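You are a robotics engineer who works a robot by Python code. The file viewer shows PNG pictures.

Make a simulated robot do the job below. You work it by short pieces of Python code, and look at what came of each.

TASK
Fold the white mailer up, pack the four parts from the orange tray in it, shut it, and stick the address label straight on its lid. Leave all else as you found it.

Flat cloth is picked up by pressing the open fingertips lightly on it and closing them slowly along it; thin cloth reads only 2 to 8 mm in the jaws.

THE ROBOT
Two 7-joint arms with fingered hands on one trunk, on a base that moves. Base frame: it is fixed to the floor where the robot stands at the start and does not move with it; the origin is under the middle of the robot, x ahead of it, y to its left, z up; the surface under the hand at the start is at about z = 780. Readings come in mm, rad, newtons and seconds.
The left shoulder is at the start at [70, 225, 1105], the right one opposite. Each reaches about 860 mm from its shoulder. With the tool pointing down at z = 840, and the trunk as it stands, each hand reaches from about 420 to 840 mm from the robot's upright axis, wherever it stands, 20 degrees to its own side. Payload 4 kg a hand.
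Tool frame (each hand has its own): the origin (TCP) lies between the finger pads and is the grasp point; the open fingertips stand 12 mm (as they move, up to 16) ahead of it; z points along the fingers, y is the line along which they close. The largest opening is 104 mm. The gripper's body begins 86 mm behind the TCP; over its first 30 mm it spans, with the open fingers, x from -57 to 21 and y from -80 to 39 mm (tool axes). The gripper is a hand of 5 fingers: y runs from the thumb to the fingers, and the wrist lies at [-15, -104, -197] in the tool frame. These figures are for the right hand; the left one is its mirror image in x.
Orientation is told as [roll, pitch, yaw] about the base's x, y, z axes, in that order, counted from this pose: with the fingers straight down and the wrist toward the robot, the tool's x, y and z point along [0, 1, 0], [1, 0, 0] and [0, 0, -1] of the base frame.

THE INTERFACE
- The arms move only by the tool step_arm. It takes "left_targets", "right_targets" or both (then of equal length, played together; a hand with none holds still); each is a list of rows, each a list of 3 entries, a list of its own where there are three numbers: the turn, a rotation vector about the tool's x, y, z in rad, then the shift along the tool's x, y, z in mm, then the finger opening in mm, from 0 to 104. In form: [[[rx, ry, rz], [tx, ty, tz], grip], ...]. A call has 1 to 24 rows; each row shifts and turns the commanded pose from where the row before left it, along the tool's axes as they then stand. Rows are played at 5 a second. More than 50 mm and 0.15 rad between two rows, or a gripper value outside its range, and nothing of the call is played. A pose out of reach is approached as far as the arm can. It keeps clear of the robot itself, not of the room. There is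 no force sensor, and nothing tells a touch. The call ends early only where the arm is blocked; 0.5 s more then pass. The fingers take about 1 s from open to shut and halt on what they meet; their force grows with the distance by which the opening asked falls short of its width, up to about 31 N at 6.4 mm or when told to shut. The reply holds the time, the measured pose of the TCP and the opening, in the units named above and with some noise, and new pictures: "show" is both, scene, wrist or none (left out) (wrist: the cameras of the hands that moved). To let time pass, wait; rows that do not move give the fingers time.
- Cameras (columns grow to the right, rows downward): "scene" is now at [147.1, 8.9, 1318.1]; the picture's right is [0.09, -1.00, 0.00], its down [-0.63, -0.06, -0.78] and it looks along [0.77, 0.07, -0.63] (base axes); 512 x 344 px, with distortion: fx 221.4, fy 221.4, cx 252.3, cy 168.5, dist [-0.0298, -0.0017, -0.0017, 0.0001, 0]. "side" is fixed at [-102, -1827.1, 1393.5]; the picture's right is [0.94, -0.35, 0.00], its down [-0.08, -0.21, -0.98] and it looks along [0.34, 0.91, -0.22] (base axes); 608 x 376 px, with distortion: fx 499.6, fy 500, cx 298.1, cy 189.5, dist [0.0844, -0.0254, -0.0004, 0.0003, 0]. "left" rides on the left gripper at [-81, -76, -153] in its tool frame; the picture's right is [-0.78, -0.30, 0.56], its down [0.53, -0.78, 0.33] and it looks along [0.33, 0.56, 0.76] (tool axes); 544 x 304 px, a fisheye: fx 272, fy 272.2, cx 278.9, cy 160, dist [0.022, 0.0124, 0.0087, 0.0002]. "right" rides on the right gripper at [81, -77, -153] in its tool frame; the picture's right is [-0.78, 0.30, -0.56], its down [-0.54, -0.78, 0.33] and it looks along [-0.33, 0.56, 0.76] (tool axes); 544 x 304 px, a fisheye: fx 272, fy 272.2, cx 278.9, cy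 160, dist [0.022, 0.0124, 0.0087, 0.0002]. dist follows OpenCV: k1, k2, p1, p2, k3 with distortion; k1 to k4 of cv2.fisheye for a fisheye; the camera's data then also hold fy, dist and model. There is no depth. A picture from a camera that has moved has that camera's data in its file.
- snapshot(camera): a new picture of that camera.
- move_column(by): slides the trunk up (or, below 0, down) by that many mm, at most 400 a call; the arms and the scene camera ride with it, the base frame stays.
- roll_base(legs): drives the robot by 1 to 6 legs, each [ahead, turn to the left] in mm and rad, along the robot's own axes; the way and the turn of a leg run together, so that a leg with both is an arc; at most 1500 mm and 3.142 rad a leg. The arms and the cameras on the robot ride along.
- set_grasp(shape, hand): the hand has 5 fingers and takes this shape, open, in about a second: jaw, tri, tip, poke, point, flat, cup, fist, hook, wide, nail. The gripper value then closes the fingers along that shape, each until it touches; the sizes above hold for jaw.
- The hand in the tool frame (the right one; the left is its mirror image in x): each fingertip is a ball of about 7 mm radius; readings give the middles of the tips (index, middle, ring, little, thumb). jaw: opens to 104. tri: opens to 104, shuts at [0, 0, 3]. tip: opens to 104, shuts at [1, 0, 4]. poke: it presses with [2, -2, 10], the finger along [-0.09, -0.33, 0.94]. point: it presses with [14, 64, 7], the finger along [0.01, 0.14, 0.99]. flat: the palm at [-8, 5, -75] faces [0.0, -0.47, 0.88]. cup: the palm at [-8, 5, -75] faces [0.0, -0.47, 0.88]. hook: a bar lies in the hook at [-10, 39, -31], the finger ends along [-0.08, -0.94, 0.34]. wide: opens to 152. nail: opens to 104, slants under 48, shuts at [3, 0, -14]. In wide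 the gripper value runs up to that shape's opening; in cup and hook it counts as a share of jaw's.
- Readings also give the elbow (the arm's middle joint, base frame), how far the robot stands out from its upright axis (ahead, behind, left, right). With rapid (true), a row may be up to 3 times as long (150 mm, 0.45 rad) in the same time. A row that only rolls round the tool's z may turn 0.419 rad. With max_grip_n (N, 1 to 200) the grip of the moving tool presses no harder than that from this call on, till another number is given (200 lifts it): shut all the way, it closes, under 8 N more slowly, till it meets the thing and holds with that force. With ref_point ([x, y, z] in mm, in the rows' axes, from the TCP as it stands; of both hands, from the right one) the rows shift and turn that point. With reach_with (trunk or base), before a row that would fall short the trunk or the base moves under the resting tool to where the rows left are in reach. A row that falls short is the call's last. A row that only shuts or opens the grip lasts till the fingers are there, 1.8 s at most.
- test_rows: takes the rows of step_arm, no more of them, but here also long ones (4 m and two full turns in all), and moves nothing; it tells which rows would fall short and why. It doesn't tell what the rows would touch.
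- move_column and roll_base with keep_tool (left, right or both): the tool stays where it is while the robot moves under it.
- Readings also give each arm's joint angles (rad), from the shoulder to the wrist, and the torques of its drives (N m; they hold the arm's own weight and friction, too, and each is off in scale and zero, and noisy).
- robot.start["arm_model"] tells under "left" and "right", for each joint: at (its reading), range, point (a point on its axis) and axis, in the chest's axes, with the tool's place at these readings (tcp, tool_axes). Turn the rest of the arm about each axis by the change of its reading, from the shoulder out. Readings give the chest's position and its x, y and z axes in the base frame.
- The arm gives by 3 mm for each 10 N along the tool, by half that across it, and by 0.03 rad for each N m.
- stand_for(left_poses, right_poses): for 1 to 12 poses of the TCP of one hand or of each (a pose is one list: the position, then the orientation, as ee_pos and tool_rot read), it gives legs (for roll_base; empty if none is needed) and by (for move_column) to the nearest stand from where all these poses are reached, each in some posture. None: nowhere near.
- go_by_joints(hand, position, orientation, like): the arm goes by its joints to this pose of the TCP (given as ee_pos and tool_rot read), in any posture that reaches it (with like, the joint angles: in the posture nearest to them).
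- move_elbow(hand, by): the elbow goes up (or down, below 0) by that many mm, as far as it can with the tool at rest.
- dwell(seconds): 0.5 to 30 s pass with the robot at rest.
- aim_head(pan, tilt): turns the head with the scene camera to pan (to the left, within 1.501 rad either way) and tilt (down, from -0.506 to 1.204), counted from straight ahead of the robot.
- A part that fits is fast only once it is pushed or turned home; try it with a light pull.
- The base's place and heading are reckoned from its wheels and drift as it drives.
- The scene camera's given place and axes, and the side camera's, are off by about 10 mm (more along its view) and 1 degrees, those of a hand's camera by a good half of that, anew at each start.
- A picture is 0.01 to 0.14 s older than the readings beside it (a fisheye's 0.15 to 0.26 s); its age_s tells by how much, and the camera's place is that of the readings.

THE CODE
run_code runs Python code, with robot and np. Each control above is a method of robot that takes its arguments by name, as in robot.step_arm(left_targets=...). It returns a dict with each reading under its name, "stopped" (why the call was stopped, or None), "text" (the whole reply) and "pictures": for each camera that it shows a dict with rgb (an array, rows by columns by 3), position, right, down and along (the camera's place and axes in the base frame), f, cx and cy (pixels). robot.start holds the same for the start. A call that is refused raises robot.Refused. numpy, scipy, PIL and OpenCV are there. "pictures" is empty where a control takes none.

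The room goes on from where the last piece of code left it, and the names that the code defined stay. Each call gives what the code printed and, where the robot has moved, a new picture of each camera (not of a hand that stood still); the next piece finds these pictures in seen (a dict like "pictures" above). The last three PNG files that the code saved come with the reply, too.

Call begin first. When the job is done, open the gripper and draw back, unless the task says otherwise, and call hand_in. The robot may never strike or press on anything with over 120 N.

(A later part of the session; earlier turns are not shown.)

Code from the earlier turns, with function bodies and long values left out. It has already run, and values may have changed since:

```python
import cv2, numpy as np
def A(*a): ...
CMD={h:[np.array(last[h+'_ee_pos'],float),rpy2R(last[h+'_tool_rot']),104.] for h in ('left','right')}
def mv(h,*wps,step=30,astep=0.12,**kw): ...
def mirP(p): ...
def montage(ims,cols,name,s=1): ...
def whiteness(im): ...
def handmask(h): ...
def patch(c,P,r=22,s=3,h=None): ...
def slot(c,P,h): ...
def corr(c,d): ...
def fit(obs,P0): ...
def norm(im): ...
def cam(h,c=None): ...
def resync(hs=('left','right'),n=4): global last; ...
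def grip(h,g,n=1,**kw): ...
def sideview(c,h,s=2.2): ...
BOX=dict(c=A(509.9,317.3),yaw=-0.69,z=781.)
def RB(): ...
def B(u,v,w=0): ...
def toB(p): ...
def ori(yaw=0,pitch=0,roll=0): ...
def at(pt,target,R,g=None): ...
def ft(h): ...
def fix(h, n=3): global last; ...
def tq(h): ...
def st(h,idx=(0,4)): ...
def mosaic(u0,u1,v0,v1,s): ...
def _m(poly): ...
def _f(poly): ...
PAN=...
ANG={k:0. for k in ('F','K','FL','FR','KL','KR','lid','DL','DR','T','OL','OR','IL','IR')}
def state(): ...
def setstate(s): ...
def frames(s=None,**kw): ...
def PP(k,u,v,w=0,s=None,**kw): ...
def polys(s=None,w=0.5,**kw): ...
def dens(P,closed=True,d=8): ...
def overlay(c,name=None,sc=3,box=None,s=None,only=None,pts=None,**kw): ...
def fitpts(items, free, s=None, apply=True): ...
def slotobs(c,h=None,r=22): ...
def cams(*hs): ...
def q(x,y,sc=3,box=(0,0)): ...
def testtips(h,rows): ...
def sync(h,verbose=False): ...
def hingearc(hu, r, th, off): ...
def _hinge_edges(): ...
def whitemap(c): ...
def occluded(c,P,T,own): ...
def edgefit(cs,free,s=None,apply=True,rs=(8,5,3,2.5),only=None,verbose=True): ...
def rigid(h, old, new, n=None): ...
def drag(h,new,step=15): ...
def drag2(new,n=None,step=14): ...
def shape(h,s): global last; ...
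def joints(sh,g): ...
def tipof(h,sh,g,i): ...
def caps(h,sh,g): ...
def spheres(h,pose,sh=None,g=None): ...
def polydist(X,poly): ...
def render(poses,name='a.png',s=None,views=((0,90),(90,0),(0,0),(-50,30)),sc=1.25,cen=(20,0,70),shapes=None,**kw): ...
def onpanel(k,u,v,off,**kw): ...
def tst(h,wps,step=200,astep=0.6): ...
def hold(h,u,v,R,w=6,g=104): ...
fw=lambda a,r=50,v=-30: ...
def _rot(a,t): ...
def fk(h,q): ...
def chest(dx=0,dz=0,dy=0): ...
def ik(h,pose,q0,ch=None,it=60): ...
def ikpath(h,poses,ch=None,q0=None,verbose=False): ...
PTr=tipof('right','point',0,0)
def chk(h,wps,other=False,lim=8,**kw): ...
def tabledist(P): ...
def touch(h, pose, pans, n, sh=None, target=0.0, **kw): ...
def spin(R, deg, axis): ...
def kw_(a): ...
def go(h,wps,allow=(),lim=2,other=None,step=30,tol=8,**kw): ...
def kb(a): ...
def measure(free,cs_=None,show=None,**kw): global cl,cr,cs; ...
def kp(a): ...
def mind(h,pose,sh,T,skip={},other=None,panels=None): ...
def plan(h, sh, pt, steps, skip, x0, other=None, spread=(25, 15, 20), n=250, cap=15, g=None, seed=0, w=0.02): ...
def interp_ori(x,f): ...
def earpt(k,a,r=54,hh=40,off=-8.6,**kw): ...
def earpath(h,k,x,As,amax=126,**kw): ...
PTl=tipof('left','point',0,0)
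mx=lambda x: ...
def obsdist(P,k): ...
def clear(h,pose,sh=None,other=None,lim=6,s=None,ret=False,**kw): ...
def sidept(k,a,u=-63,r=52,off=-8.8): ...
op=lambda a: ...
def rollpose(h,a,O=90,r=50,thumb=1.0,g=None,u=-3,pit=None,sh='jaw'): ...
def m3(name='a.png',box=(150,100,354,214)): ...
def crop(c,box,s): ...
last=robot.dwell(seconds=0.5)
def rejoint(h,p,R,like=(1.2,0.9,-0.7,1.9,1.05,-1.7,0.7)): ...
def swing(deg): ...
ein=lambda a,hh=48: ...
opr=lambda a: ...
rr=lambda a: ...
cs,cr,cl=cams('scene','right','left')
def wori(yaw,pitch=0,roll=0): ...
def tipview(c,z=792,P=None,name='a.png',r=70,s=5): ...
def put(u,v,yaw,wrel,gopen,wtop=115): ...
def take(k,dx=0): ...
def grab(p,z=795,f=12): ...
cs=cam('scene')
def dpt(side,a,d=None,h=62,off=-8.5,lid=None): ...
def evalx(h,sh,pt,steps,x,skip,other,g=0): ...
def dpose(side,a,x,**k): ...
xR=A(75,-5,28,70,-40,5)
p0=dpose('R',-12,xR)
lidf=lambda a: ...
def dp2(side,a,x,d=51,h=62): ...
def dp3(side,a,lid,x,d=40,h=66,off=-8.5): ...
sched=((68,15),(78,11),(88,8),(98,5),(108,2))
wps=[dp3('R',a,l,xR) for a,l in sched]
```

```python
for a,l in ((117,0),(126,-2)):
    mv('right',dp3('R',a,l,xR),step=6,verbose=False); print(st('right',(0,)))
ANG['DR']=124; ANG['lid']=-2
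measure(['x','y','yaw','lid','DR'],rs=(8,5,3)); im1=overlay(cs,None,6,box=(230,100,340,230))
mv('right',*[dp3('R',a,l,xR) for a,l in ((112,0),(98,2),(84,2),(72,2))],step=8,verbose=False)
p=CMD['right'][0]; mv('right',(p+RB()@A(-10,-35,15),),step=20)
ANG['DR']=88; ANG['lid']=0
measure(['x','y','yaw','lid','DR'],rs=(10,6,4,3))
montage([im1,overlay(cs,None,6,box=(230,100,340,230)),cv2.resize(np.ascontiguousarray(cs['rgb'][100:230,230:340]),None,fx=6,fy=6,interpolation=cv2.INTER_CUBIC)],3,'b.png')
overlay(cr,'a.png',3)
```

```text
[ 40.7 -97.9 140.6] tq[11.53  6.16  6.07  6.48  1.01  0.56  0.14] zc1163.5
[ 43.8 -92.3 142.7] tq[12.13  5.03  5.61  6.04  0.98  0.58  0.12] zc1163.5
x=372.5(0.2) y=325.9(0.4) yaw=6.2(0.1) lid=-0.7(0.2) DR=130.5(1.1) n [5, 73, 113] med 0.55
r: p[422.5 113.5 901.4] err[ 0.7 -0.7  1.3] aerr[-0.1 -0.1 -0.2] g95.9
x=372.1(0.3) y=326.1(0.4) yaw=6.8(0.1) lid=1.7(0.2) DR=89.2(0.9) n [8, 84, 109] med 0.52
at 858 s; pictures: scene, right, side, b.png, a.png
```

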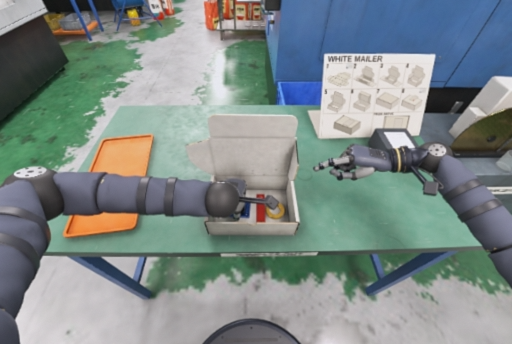

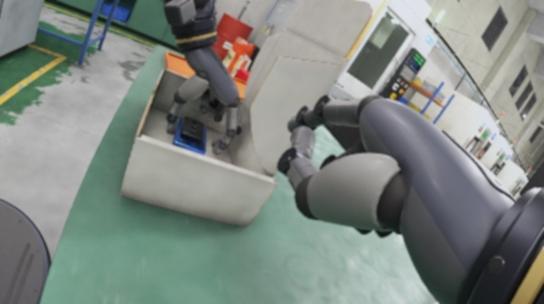

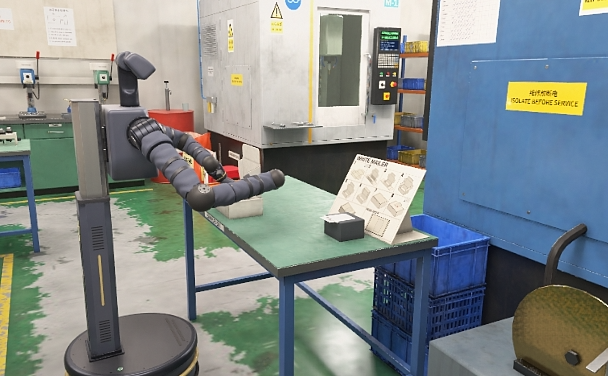

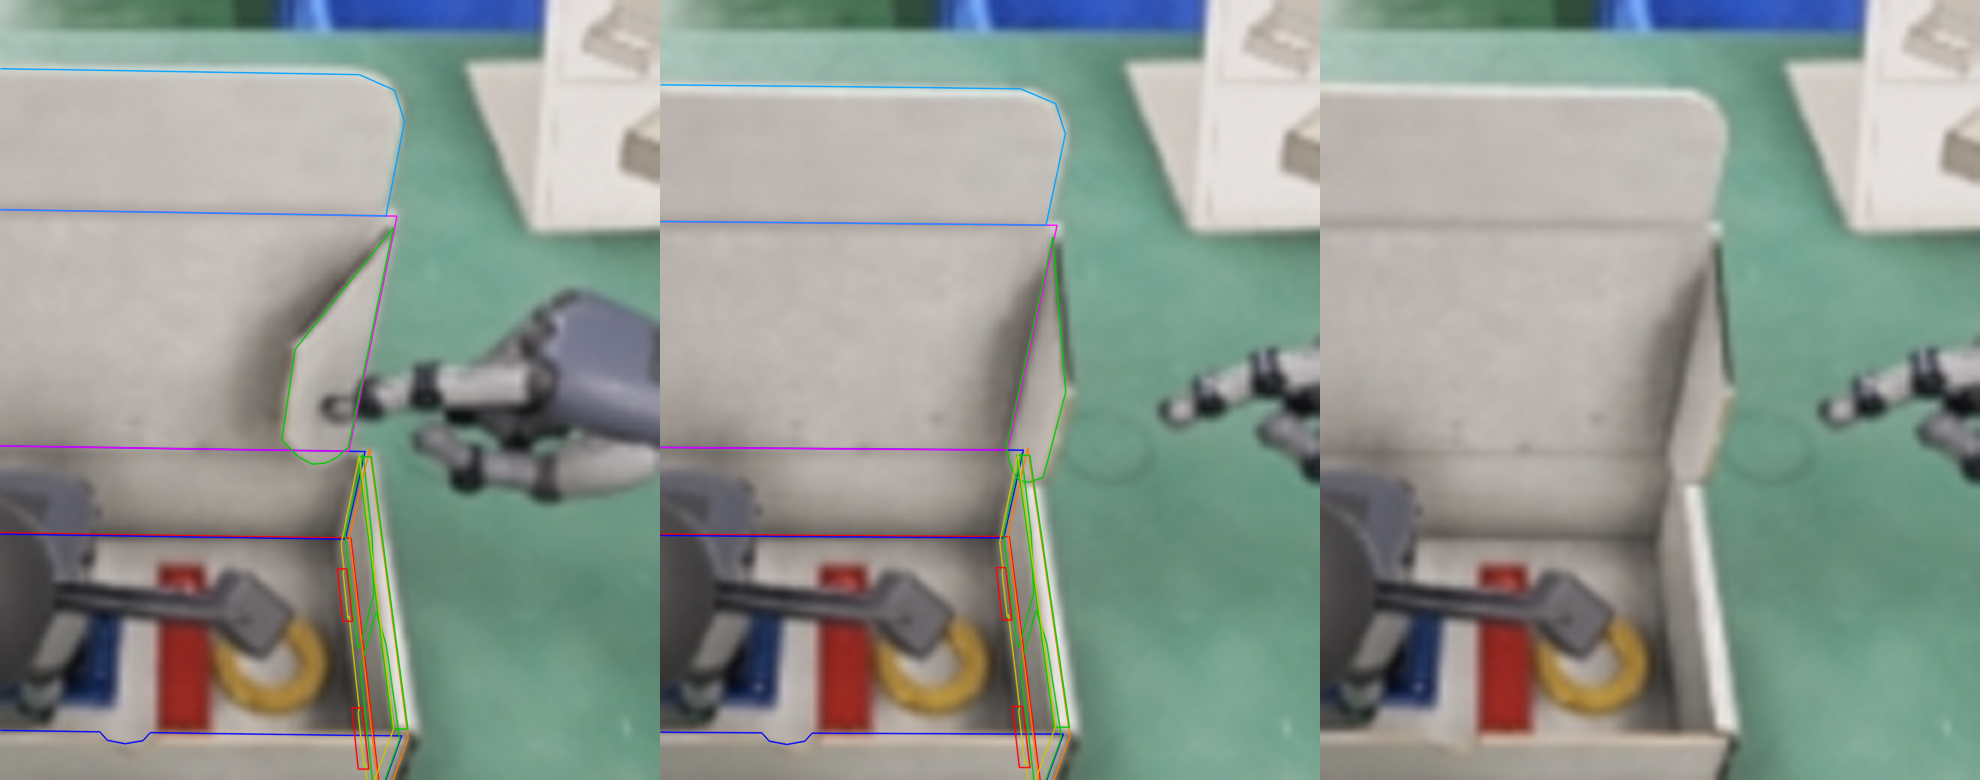

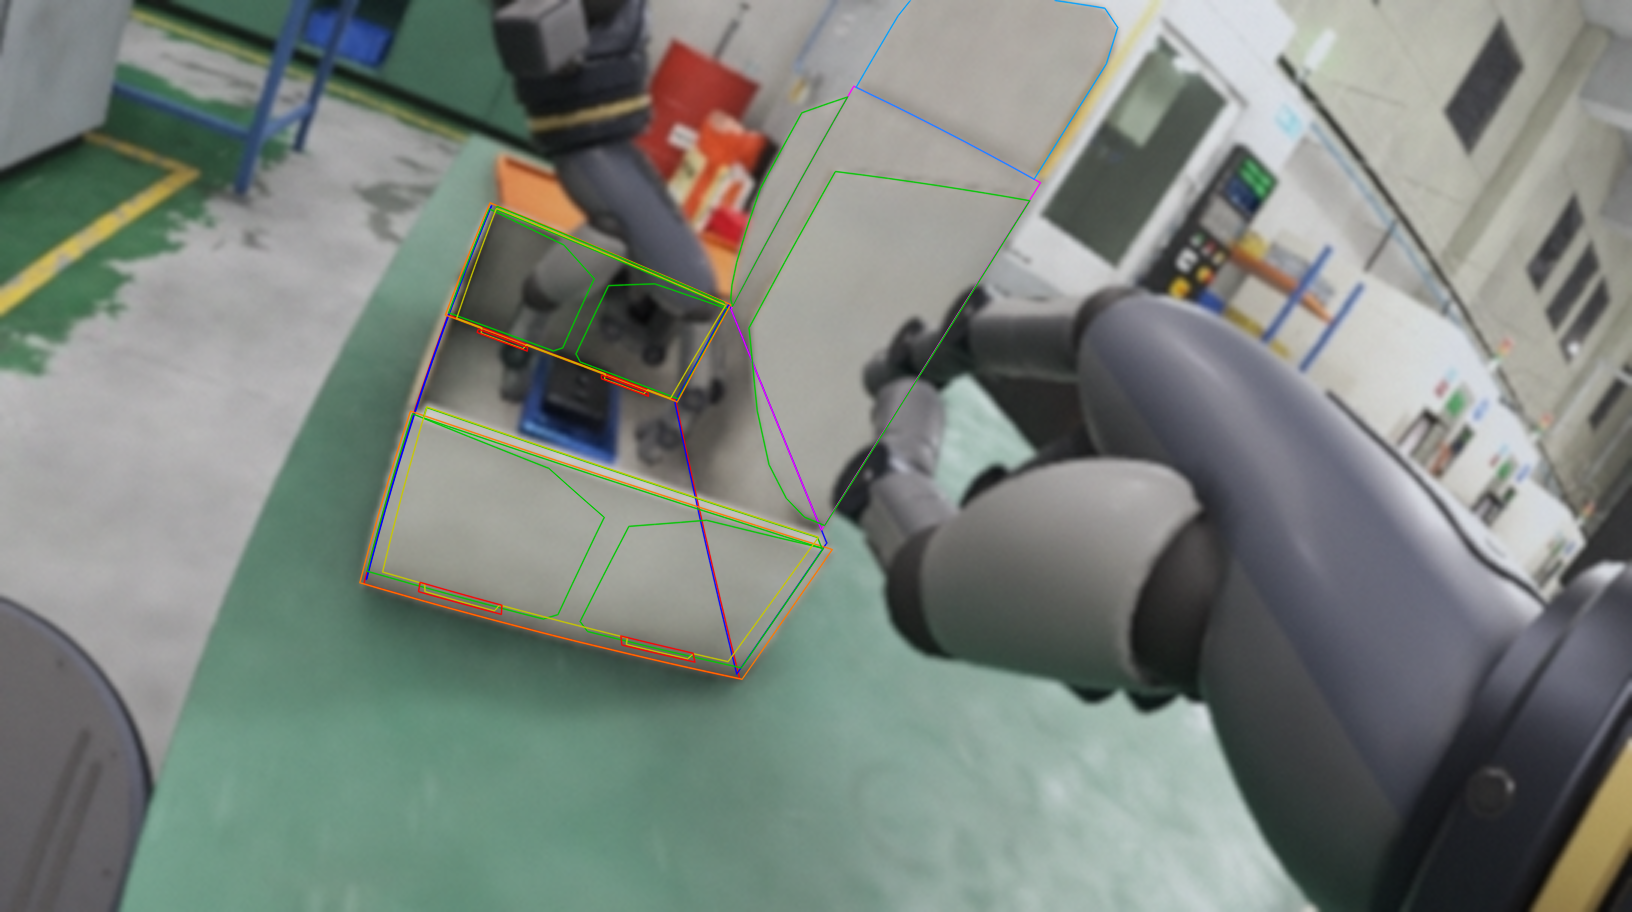

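```python
BOX['c']=A(372.3,325.3); BOX['yaw']=6.7
mv('left',(B(3,40,24),),step=7,tol=12,verbose=False)
go('left',[(B(0,40,115),),(B(-50,170,150),ori(-45)),(B(-30,270,150),ori(-70,-10,-10))],step=35)
grip('left',0); shape('left','point')
go('right',[(B(-60,-210,170),ori(50,-15))],step=35)
shape('right','tri'); grip('right',66)
wps=[(B(-60,-90,135),ori(20),66),(B(-10,4,115),ori(5),66),(B(3,8,100),),(B(3,8,30),)]
print(chk('right',wps,other=None),tst('right',wps))
go('right',wps,step=30)
print(st('right',(0,1,4)),last['right_joint angles'],last['left_joint angles'])
measure(['x','y','yaw','lid','DR'],apply=False)
m3('a.png',box=(130,90,370,260))
```

```text
l: p[310.8 589.8 931.3] err[-0.2 -0.2  0.3] aerr[-0.1 -0.3 -0.1] g64.6
r: p[338.6 110.6 950.5] err[ 1.4  0.9 -0.5] aerr[-0.1 -0.1  0.2] g95.9
DR:m1/6.5/in lid:m1/4.6/in K:m1/6.5/in every row is in reach
r: p[375.2 333.3 811.5] err[ 0.9 -0.3  0.5] aerr[-0.1 -0.1  0.1] g65.4
[ 43.2  20.1  26.4  44.2   2.6  26.9 -36.9   3.6  27.3] tq[12.45 -1.57  5.09  5.96 -0.7   0.45  0.1 ] zc1164.7 [0.696, 0.278, -1.129, 1.899, 0.182, -1.625, 1.096] [1.377, 1.312, -1.532, 1.789, 2.271, -1.021, -0.991]
x=374.2(0.4) y=322.7(0.2) yaw=7.4(0.2) lid=1.8(0.2) DR=105.9(0.9) n [34, 22, 108] med 0.47
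at 875 s; pictures: scene, right, left, side, a.png
```

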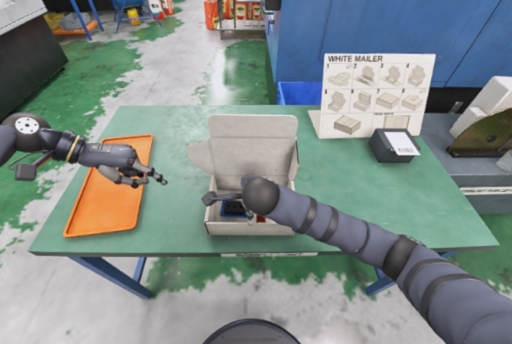

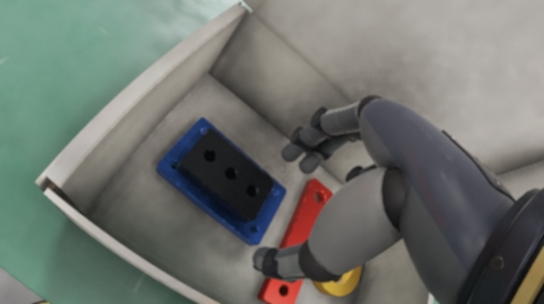

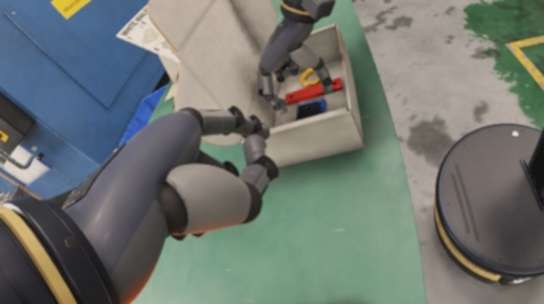

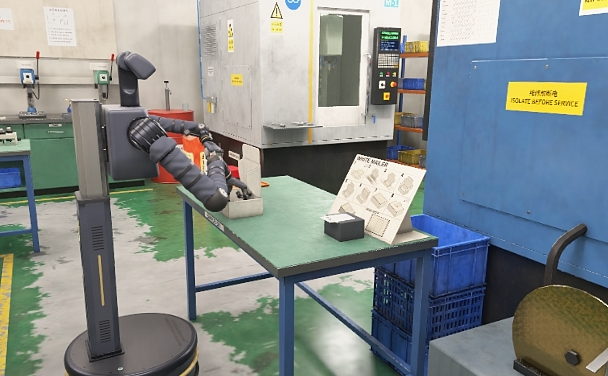

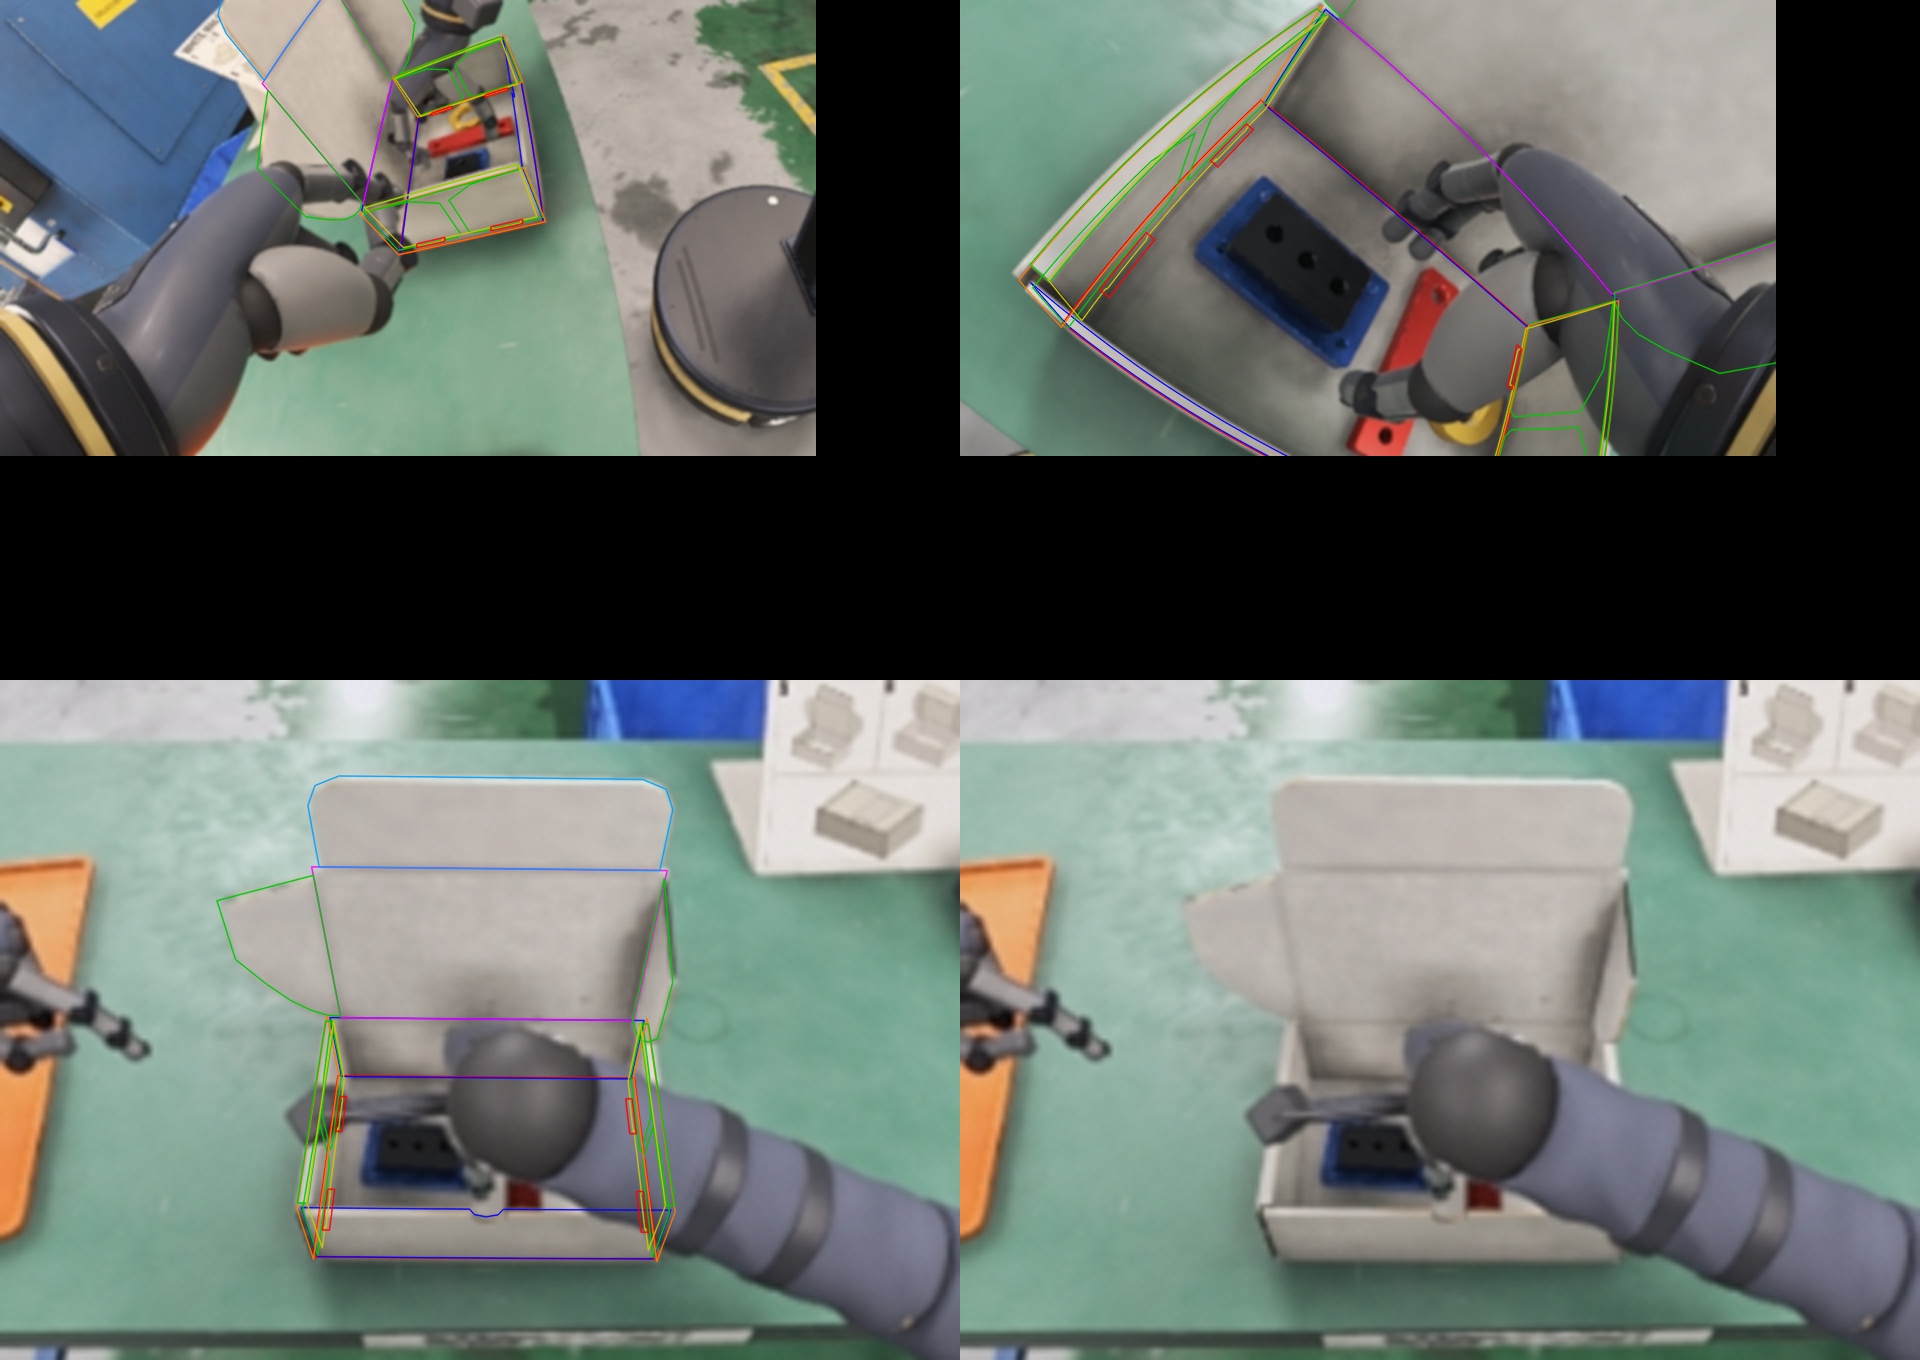

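```python
BOX['c']=A(372.6,324.6); BOX['yaw']=6.9
mv('right',(B(3,8,14),),step=8); mv('right',(B(3,8,6),),step=5,tol=12); print(st('right',(0,1,4)))
xL=xR*A(-1,1,-1,-1,1,-1)
def dp4(side,a,lid,x,d=44,h=64,off=-8.5):
    return at(PTr if side=='R' else PTl,dpt(side,a,d=d,h=h,lid=lid,off=off)[0],interp_ori(x,np.clip((a+5)/105,0,1)),0)
p0=dp4('L',-12,1.7,xL,d=48)
wps=[(p0[0]+RB()@A(-40,90,30),p0[1]),(p0[0]+RB()@A(0,65,0),),p0]
s1=((0,2,47),(12,7,46),(24,10,45),(36,11,45),(48,12,44),(60,12,44))
w2=[dp4('L',a,l,xL,d=d) for a,l,d in s1]
print(chk('left',wps,other=None),tst('left',wps+w2)); print([clear('left',w,DL=a,lid=l,lim=3) for w,(a,l,d) in zip(w2,s1)])
go('left',wps,step=35); print(st('left',(0,)),toB(p0[0]+p0[1]@PTl),last['left_joint angles'])
for w in w2: mv('left',w,step=10,verbose=False); print(st('left',(0,)),np.round(toB(w[0]+w[1]@PTl)))
ANG['DL']=55; ANG['lid']=13
measure(['x','y','yaw','lid','DL'],rs=(14,9,5,3),only=[k for k in PAN if k!='DR'])
m3('a.png',box=(130,90,370,260))
```

```text
r: p[375.6 332.  795.7] err[ 1.  -0.9  0.7] aerr[-0.1 -0.2  0.1] g65.3
r: p[376.8 333.2 793.1] err[2.2 0.3 6.1] aerr[ 0.1 -0.3 -0. ] g65.3
[ 44.6  20.4   8.1  45.6   2.4   9.7 -36.7   4.5   9.2] tq[ 7.25 -0.35  1.68  2.79  0.27  0.12  0.06] zc1164.8
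clear every row is in reach
['DL:i3/0.5/out', 'DL:i3/0.5/out', 'DL:i3/0.5/out', 'DL:i3/0.5/out', 'DL:i3/0.5/out', 'DL:i3/0.5/out']
l: p[436.9 547.3 908.9] err[ 0.9 -1.7  0.8] aerr[-0.  -0.1 -0. ] g0.2
[ 94.4 151.3 139.9] tq[19.53  1.07  6.65  0.1   0.84 -0.18  0.01] zc1162.8 [ 92.887 152.684 139.515] [1.401, 0.639, -1.571, 0.873, 2.4, -1.485, -1.051]
[ 82.7 154.6 139.8] tq[18.63  1.81  6.96  0.13  0.77 -0.18  0.03] zc1162.8 [ 83. 155. 139.]
[ 70.6 154.4 137.9] tq[17.17  1.45  7.43  1.02  0.91 -0.23 -0.02] zc1164.2 [ 67. 154. 138.]
[ 57.8 153.4 137.3] tq[15.51  1.18  6.92  1.25  0.88 -0.52 -0.01] zc1164.2 [ 55. 152. 136.]
[ 50.2 151.5 134.4] tq[14.57  2.24  6.46  2.95  1.01 -0.63  0.  ] zc1164.2 [ 45. 149. 134.]
[ 42.1 144.7 131.2] tq[14.47  1.79  7.38  2.96  1.11 -0.79  0.01] zc1164.2 [ 37. 143. 132.]
[ 32.9 138.3 130.4] tq[14.34  3.04  7.92  4.08  1.07 -0.51 -0.04] zc1164.2 [ 30. 137. 131.]
x=373.1(0.4) y=322.9(0.3) yaw=7.2(0.3) lid=16.1(0.2) DL=52.2(0.7) n [46, 22, 88] med 0.64
at 885 s; pictures: scene, right, left, side, a.png
```

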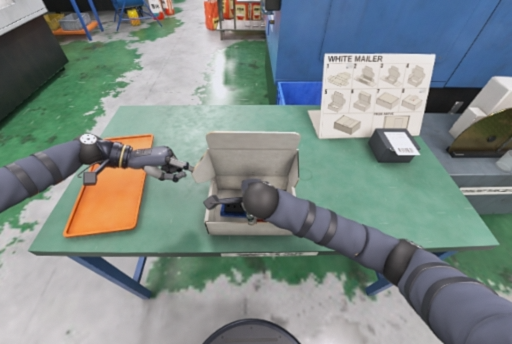

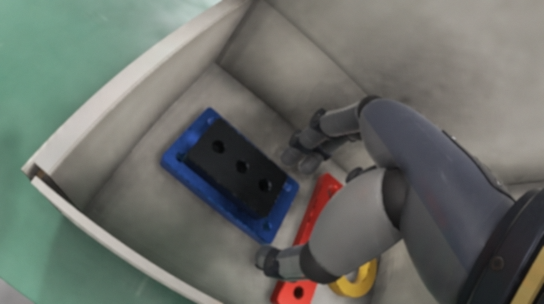

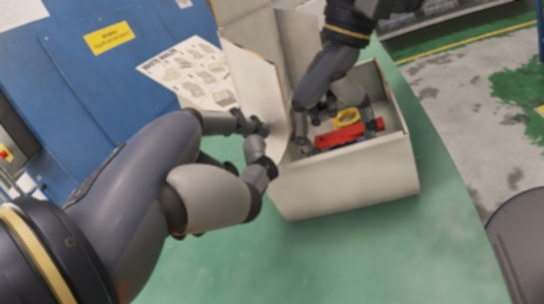

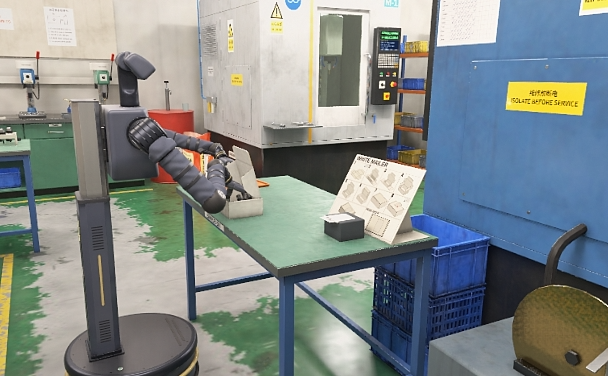

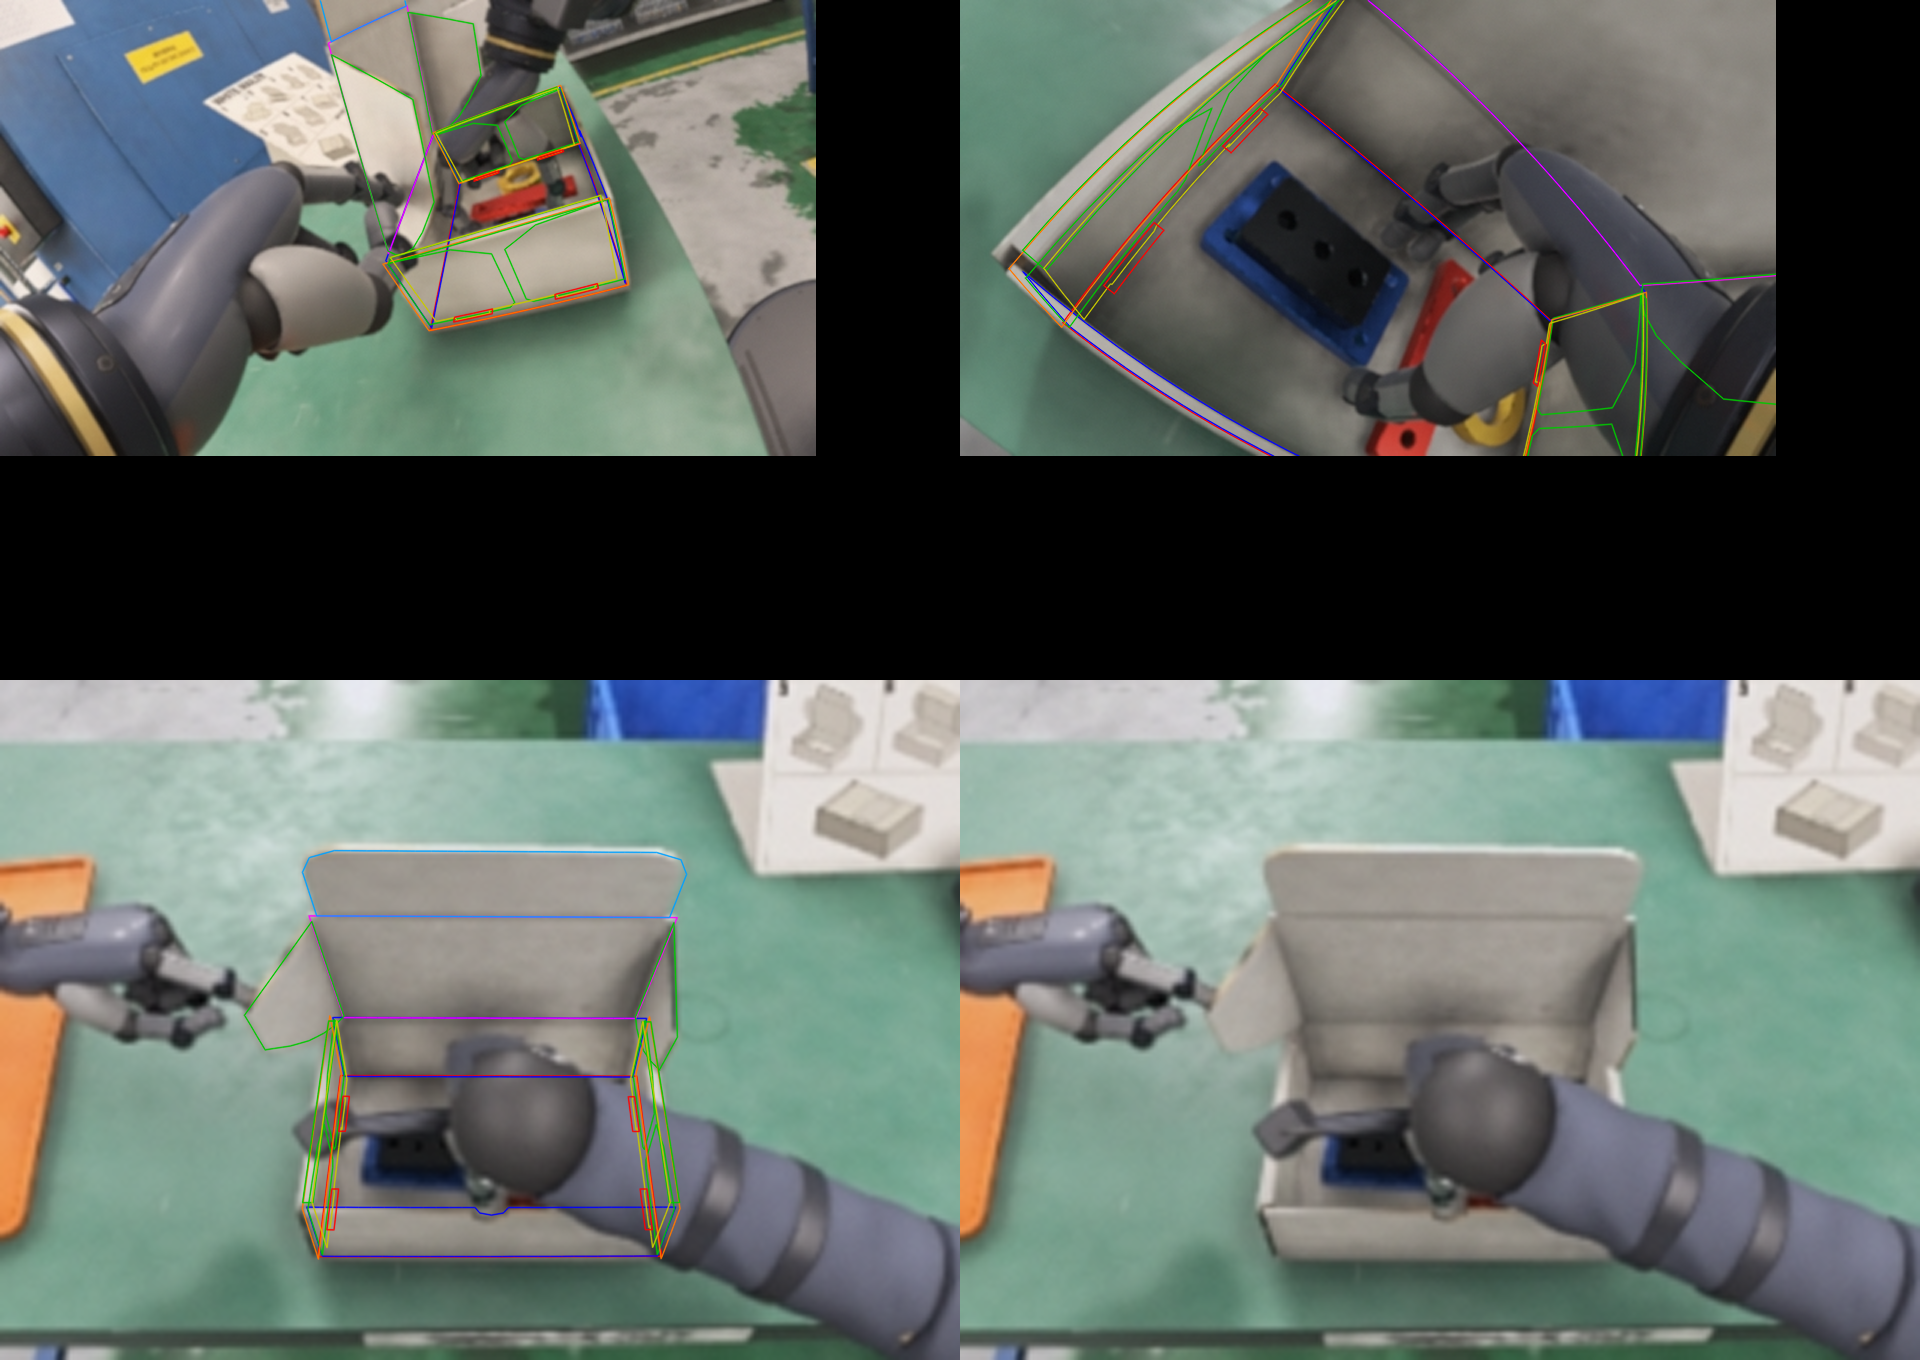

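```python
BOX['c']=A(372.6,324.6); BOX['yaw']=6.9
s2=((70,12,42),(80,10,42),(90,7,42),(100,4,42),(110,2,42),(118,0,42),(126,-1,42))
for a,l,d in s2:
    w=dp4('L',a,l,xL,d=d); mv('left',w,step=8,verbose=False); print(a,st('left',(0,)),np.round(toB(w[0]+w[1]@PTl)))
ANG['DL']=124; ANG['lid']=-1
measure(['lid','DL'],rs=(8,5,3),only=[k for k in PAN if k!='DR']); im1=overlay(cs,None,6,box=(170,100,280,230))
mv('left',*[dp4('L',a,l,xL,d=42) for a,l in ((112,0),(98,2),(84,2),(72,2))],step=8,verbose=False)
p=CMD['left'][0]; mv('left',(p+RB()@A(-10,35,15),),step=20)
ANG['DL']=88; ANG['lid']=1
measure(['lid','DL'],rs=(10,6,4,3),only=[k for k in PAN if k!='DR'])
montage([im1,overlay(cs,None,6,box=(170,100,280,230)),cv2.resize(np.ascontiguousarray(cs['rgb'][100:230,170:280]),None,fx=6,fy=6,interpolation=cv2.INTER_CUBIC)],3,'b.png')
overlay(cl,'a.png',3);
```

```text
70 [ 31.2 132.8 131. ] tq[12.39  4.03  7.27  3.3   0.7  -0.47 -0.07] zc1163.2 [ 27. 130. 130.]
80 [ 26.9 124.9 130.2] tq[12.32  5.08  7.77  3.49  0.93 -0.31  0.01] zc1163.9 [ 26. 123. 131.]
90 [ 29.3 118.1 133. ] tq[12.63  5.11  7.79  3.99  0.81 -0.23 -0.03] zc1162.5 [ 27. 116. 133.]
100 [ 30.3 111.3 135.2] tq[12.57  6.    7.7   3.96  0.98 -0.23  0.04] zc1165.7 [ 29. 109. 136.]
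110 [ 34.9 103.5 137.1] tq[13.16  4.72  7.33  4.58  0.96 -0.11  0.06] zc1163.1 [ 32. 101. 137.]
118 [ 36.6  98.7 139.4] tq[12.72  4.19  7.31  4.71  0.79  0.05  0.09] zc1163.2 [ 35.  95. 139.]
126 [ 41.5  91.4 141.2] tq[13.75  4.89  7.66  3.95  0.82  0.22  0.1 ] zc1163.2 [ 39.  90. 140.]
lid=0.1(0.1) DL=131.1(0.9) n [65, 25, 86] med 0.56
l: p[370.6 542.9 899. ] err[-0.  -0.4 -0.5] aerr[ 0.1 -0.1 -0. ] g96.1
lid=3.4(0.2) DL=103.7(1.2) n [70, 21, 90] med 0.76
at 895 s; pictures: scene, left, side, b.png, a.png
```

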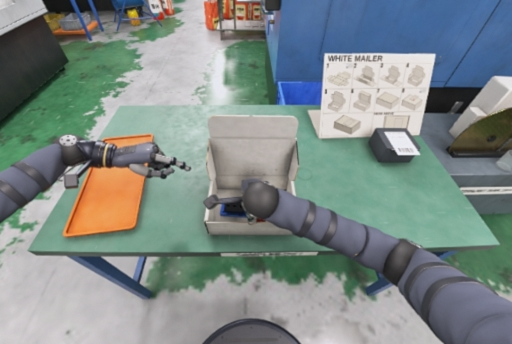

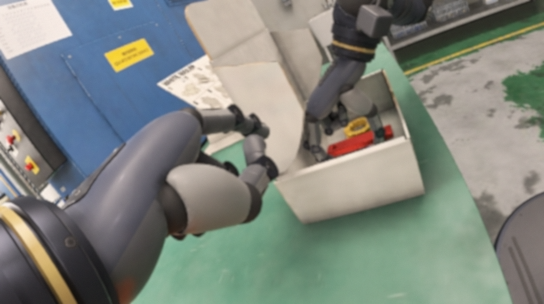

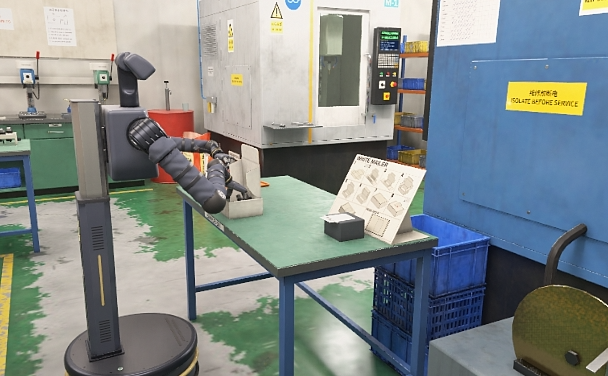

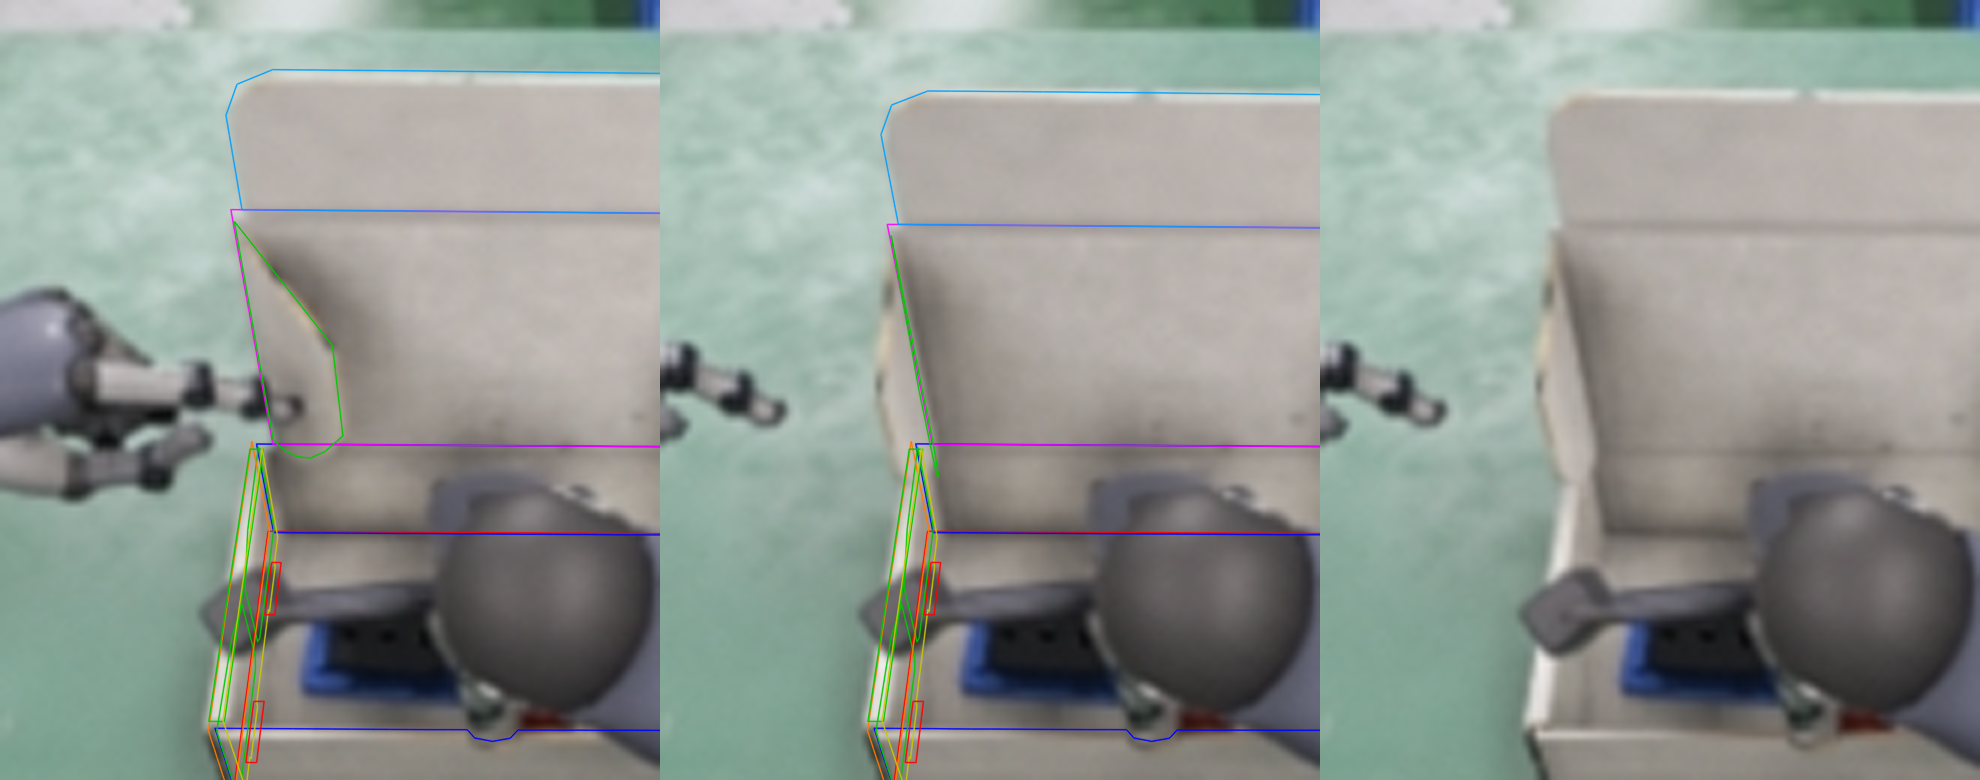

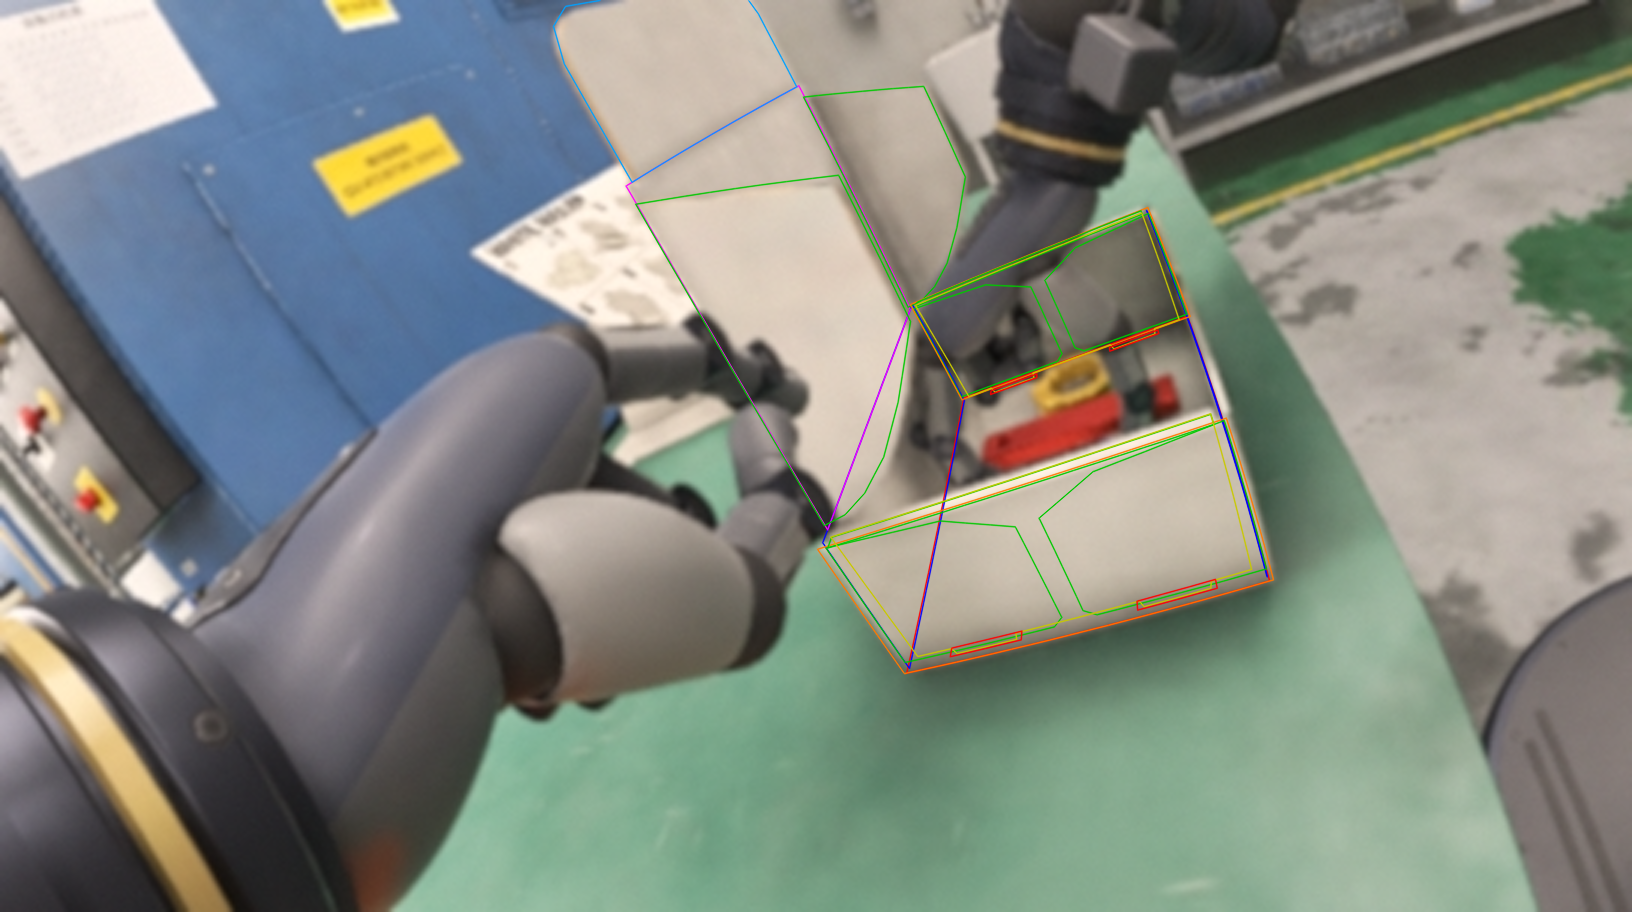

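```python
ANG['DL']=89; ANG['DR']=89
mv('right',(B(3,8,24),),step=7,tol=12,verbose=False)
go('right',[(B(-2,8,100),),(B(-45,0,200),ori(0,-5),40),(B(-30,0,325),)],step=35)
go('left',[(CMD['left'][0]+RB()@A(-50,40,70),ori(-70,-25))],step=35)
measure(['x','y','yaw','lid','T'],only=[k for k in PAN if k not in('DR','DL')])
m3('a.png',box=(130,70,370,250))
def tpose(l,t,pit,s=48,v=0,g=0): return at(A(0,-2,3.5),PP('T',299.5+s,v,0,lid=l,T=t),ori(0,pit),g)
l0=ANG['lid']
TS=[(l0,0,-6),(l0,0,-20),(4,4,-32),(6,12,-40),(6,22,-46),(4,35,-52),(1,50,-58),(-2,65,-63),(-5,80,-68),(-8,92,-72),(-9,100,-75)]
p0=tpose(l0,0,-6,g=40)
wps=[(p0[0]+A(0,0,45),p0[1],40),p0]
print(chk('right',wps,other=None)); print(tst('right',wps+[tpose(*t) for t in TS]))
for t in TS: print(t,np.round(toB(tpose(*t)[0])),clear('right',tpose(*t),lid=t[0],T=t[1],lim=5))
print(last['right_joint angles'])
```

```text
r: p[ 345.7  320.7 1107.2] err[ 2.9 -0.3  1.2] aerr[-0.3 -0.   0. ] g40.9
l: p[316.7 577.4 970.9] err[0.5 0.4 1.4] aerr[-0.1 -0.2  0.2] g96.1
x=371.9(0.3) y=325.8(0.3) yaw=6.7(0.2) lid=7.4(0.5) T=-15.9(1.8) n [98, 70, 85] med 0.68
T:i3/5.3/out
every row is in reach
(np.float64(7.427027001478344), 0, -6) [ 53.   0. 274.] T:t3/-3.6/in
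(np.float64(7.427027001478344), 0, -20) [ 52.   0. 274.] T:t3/-3.6/in
(4, 4, -32) [ 59.   0. 275.] T:i2/-4.7/out
(6, 12, -40) [ 45.   0. 273.] T:i2/-4.1/out
(6, 22, -46) [ 37.   0. 269.] T:t3/-3.7/in
(4, 35, -52) [ 34.   0. 265.] T:t3/-3.6/in
(1, 50, -58) [ 35.   0. 258.] T:t3/-3.6/in
(-2, 65, -63) [ 37.  -0. 249.] T:t3/-3.6/in
(-5, 80, -68) [ 41.   0. 239.] T:t3/-3.7/in
(-8, 92, -72) [ 47.  -0. 231.] T:t3/-3.8/in
(-9, 100, -75) [ 49.   0. 224.] T:t3/-3.9/in
[1.731, 0.319, -1.271, 2.075, 1.124, -1.909, 1.6]
at 900 s; pictures: scene, right, left, side, a.png
```

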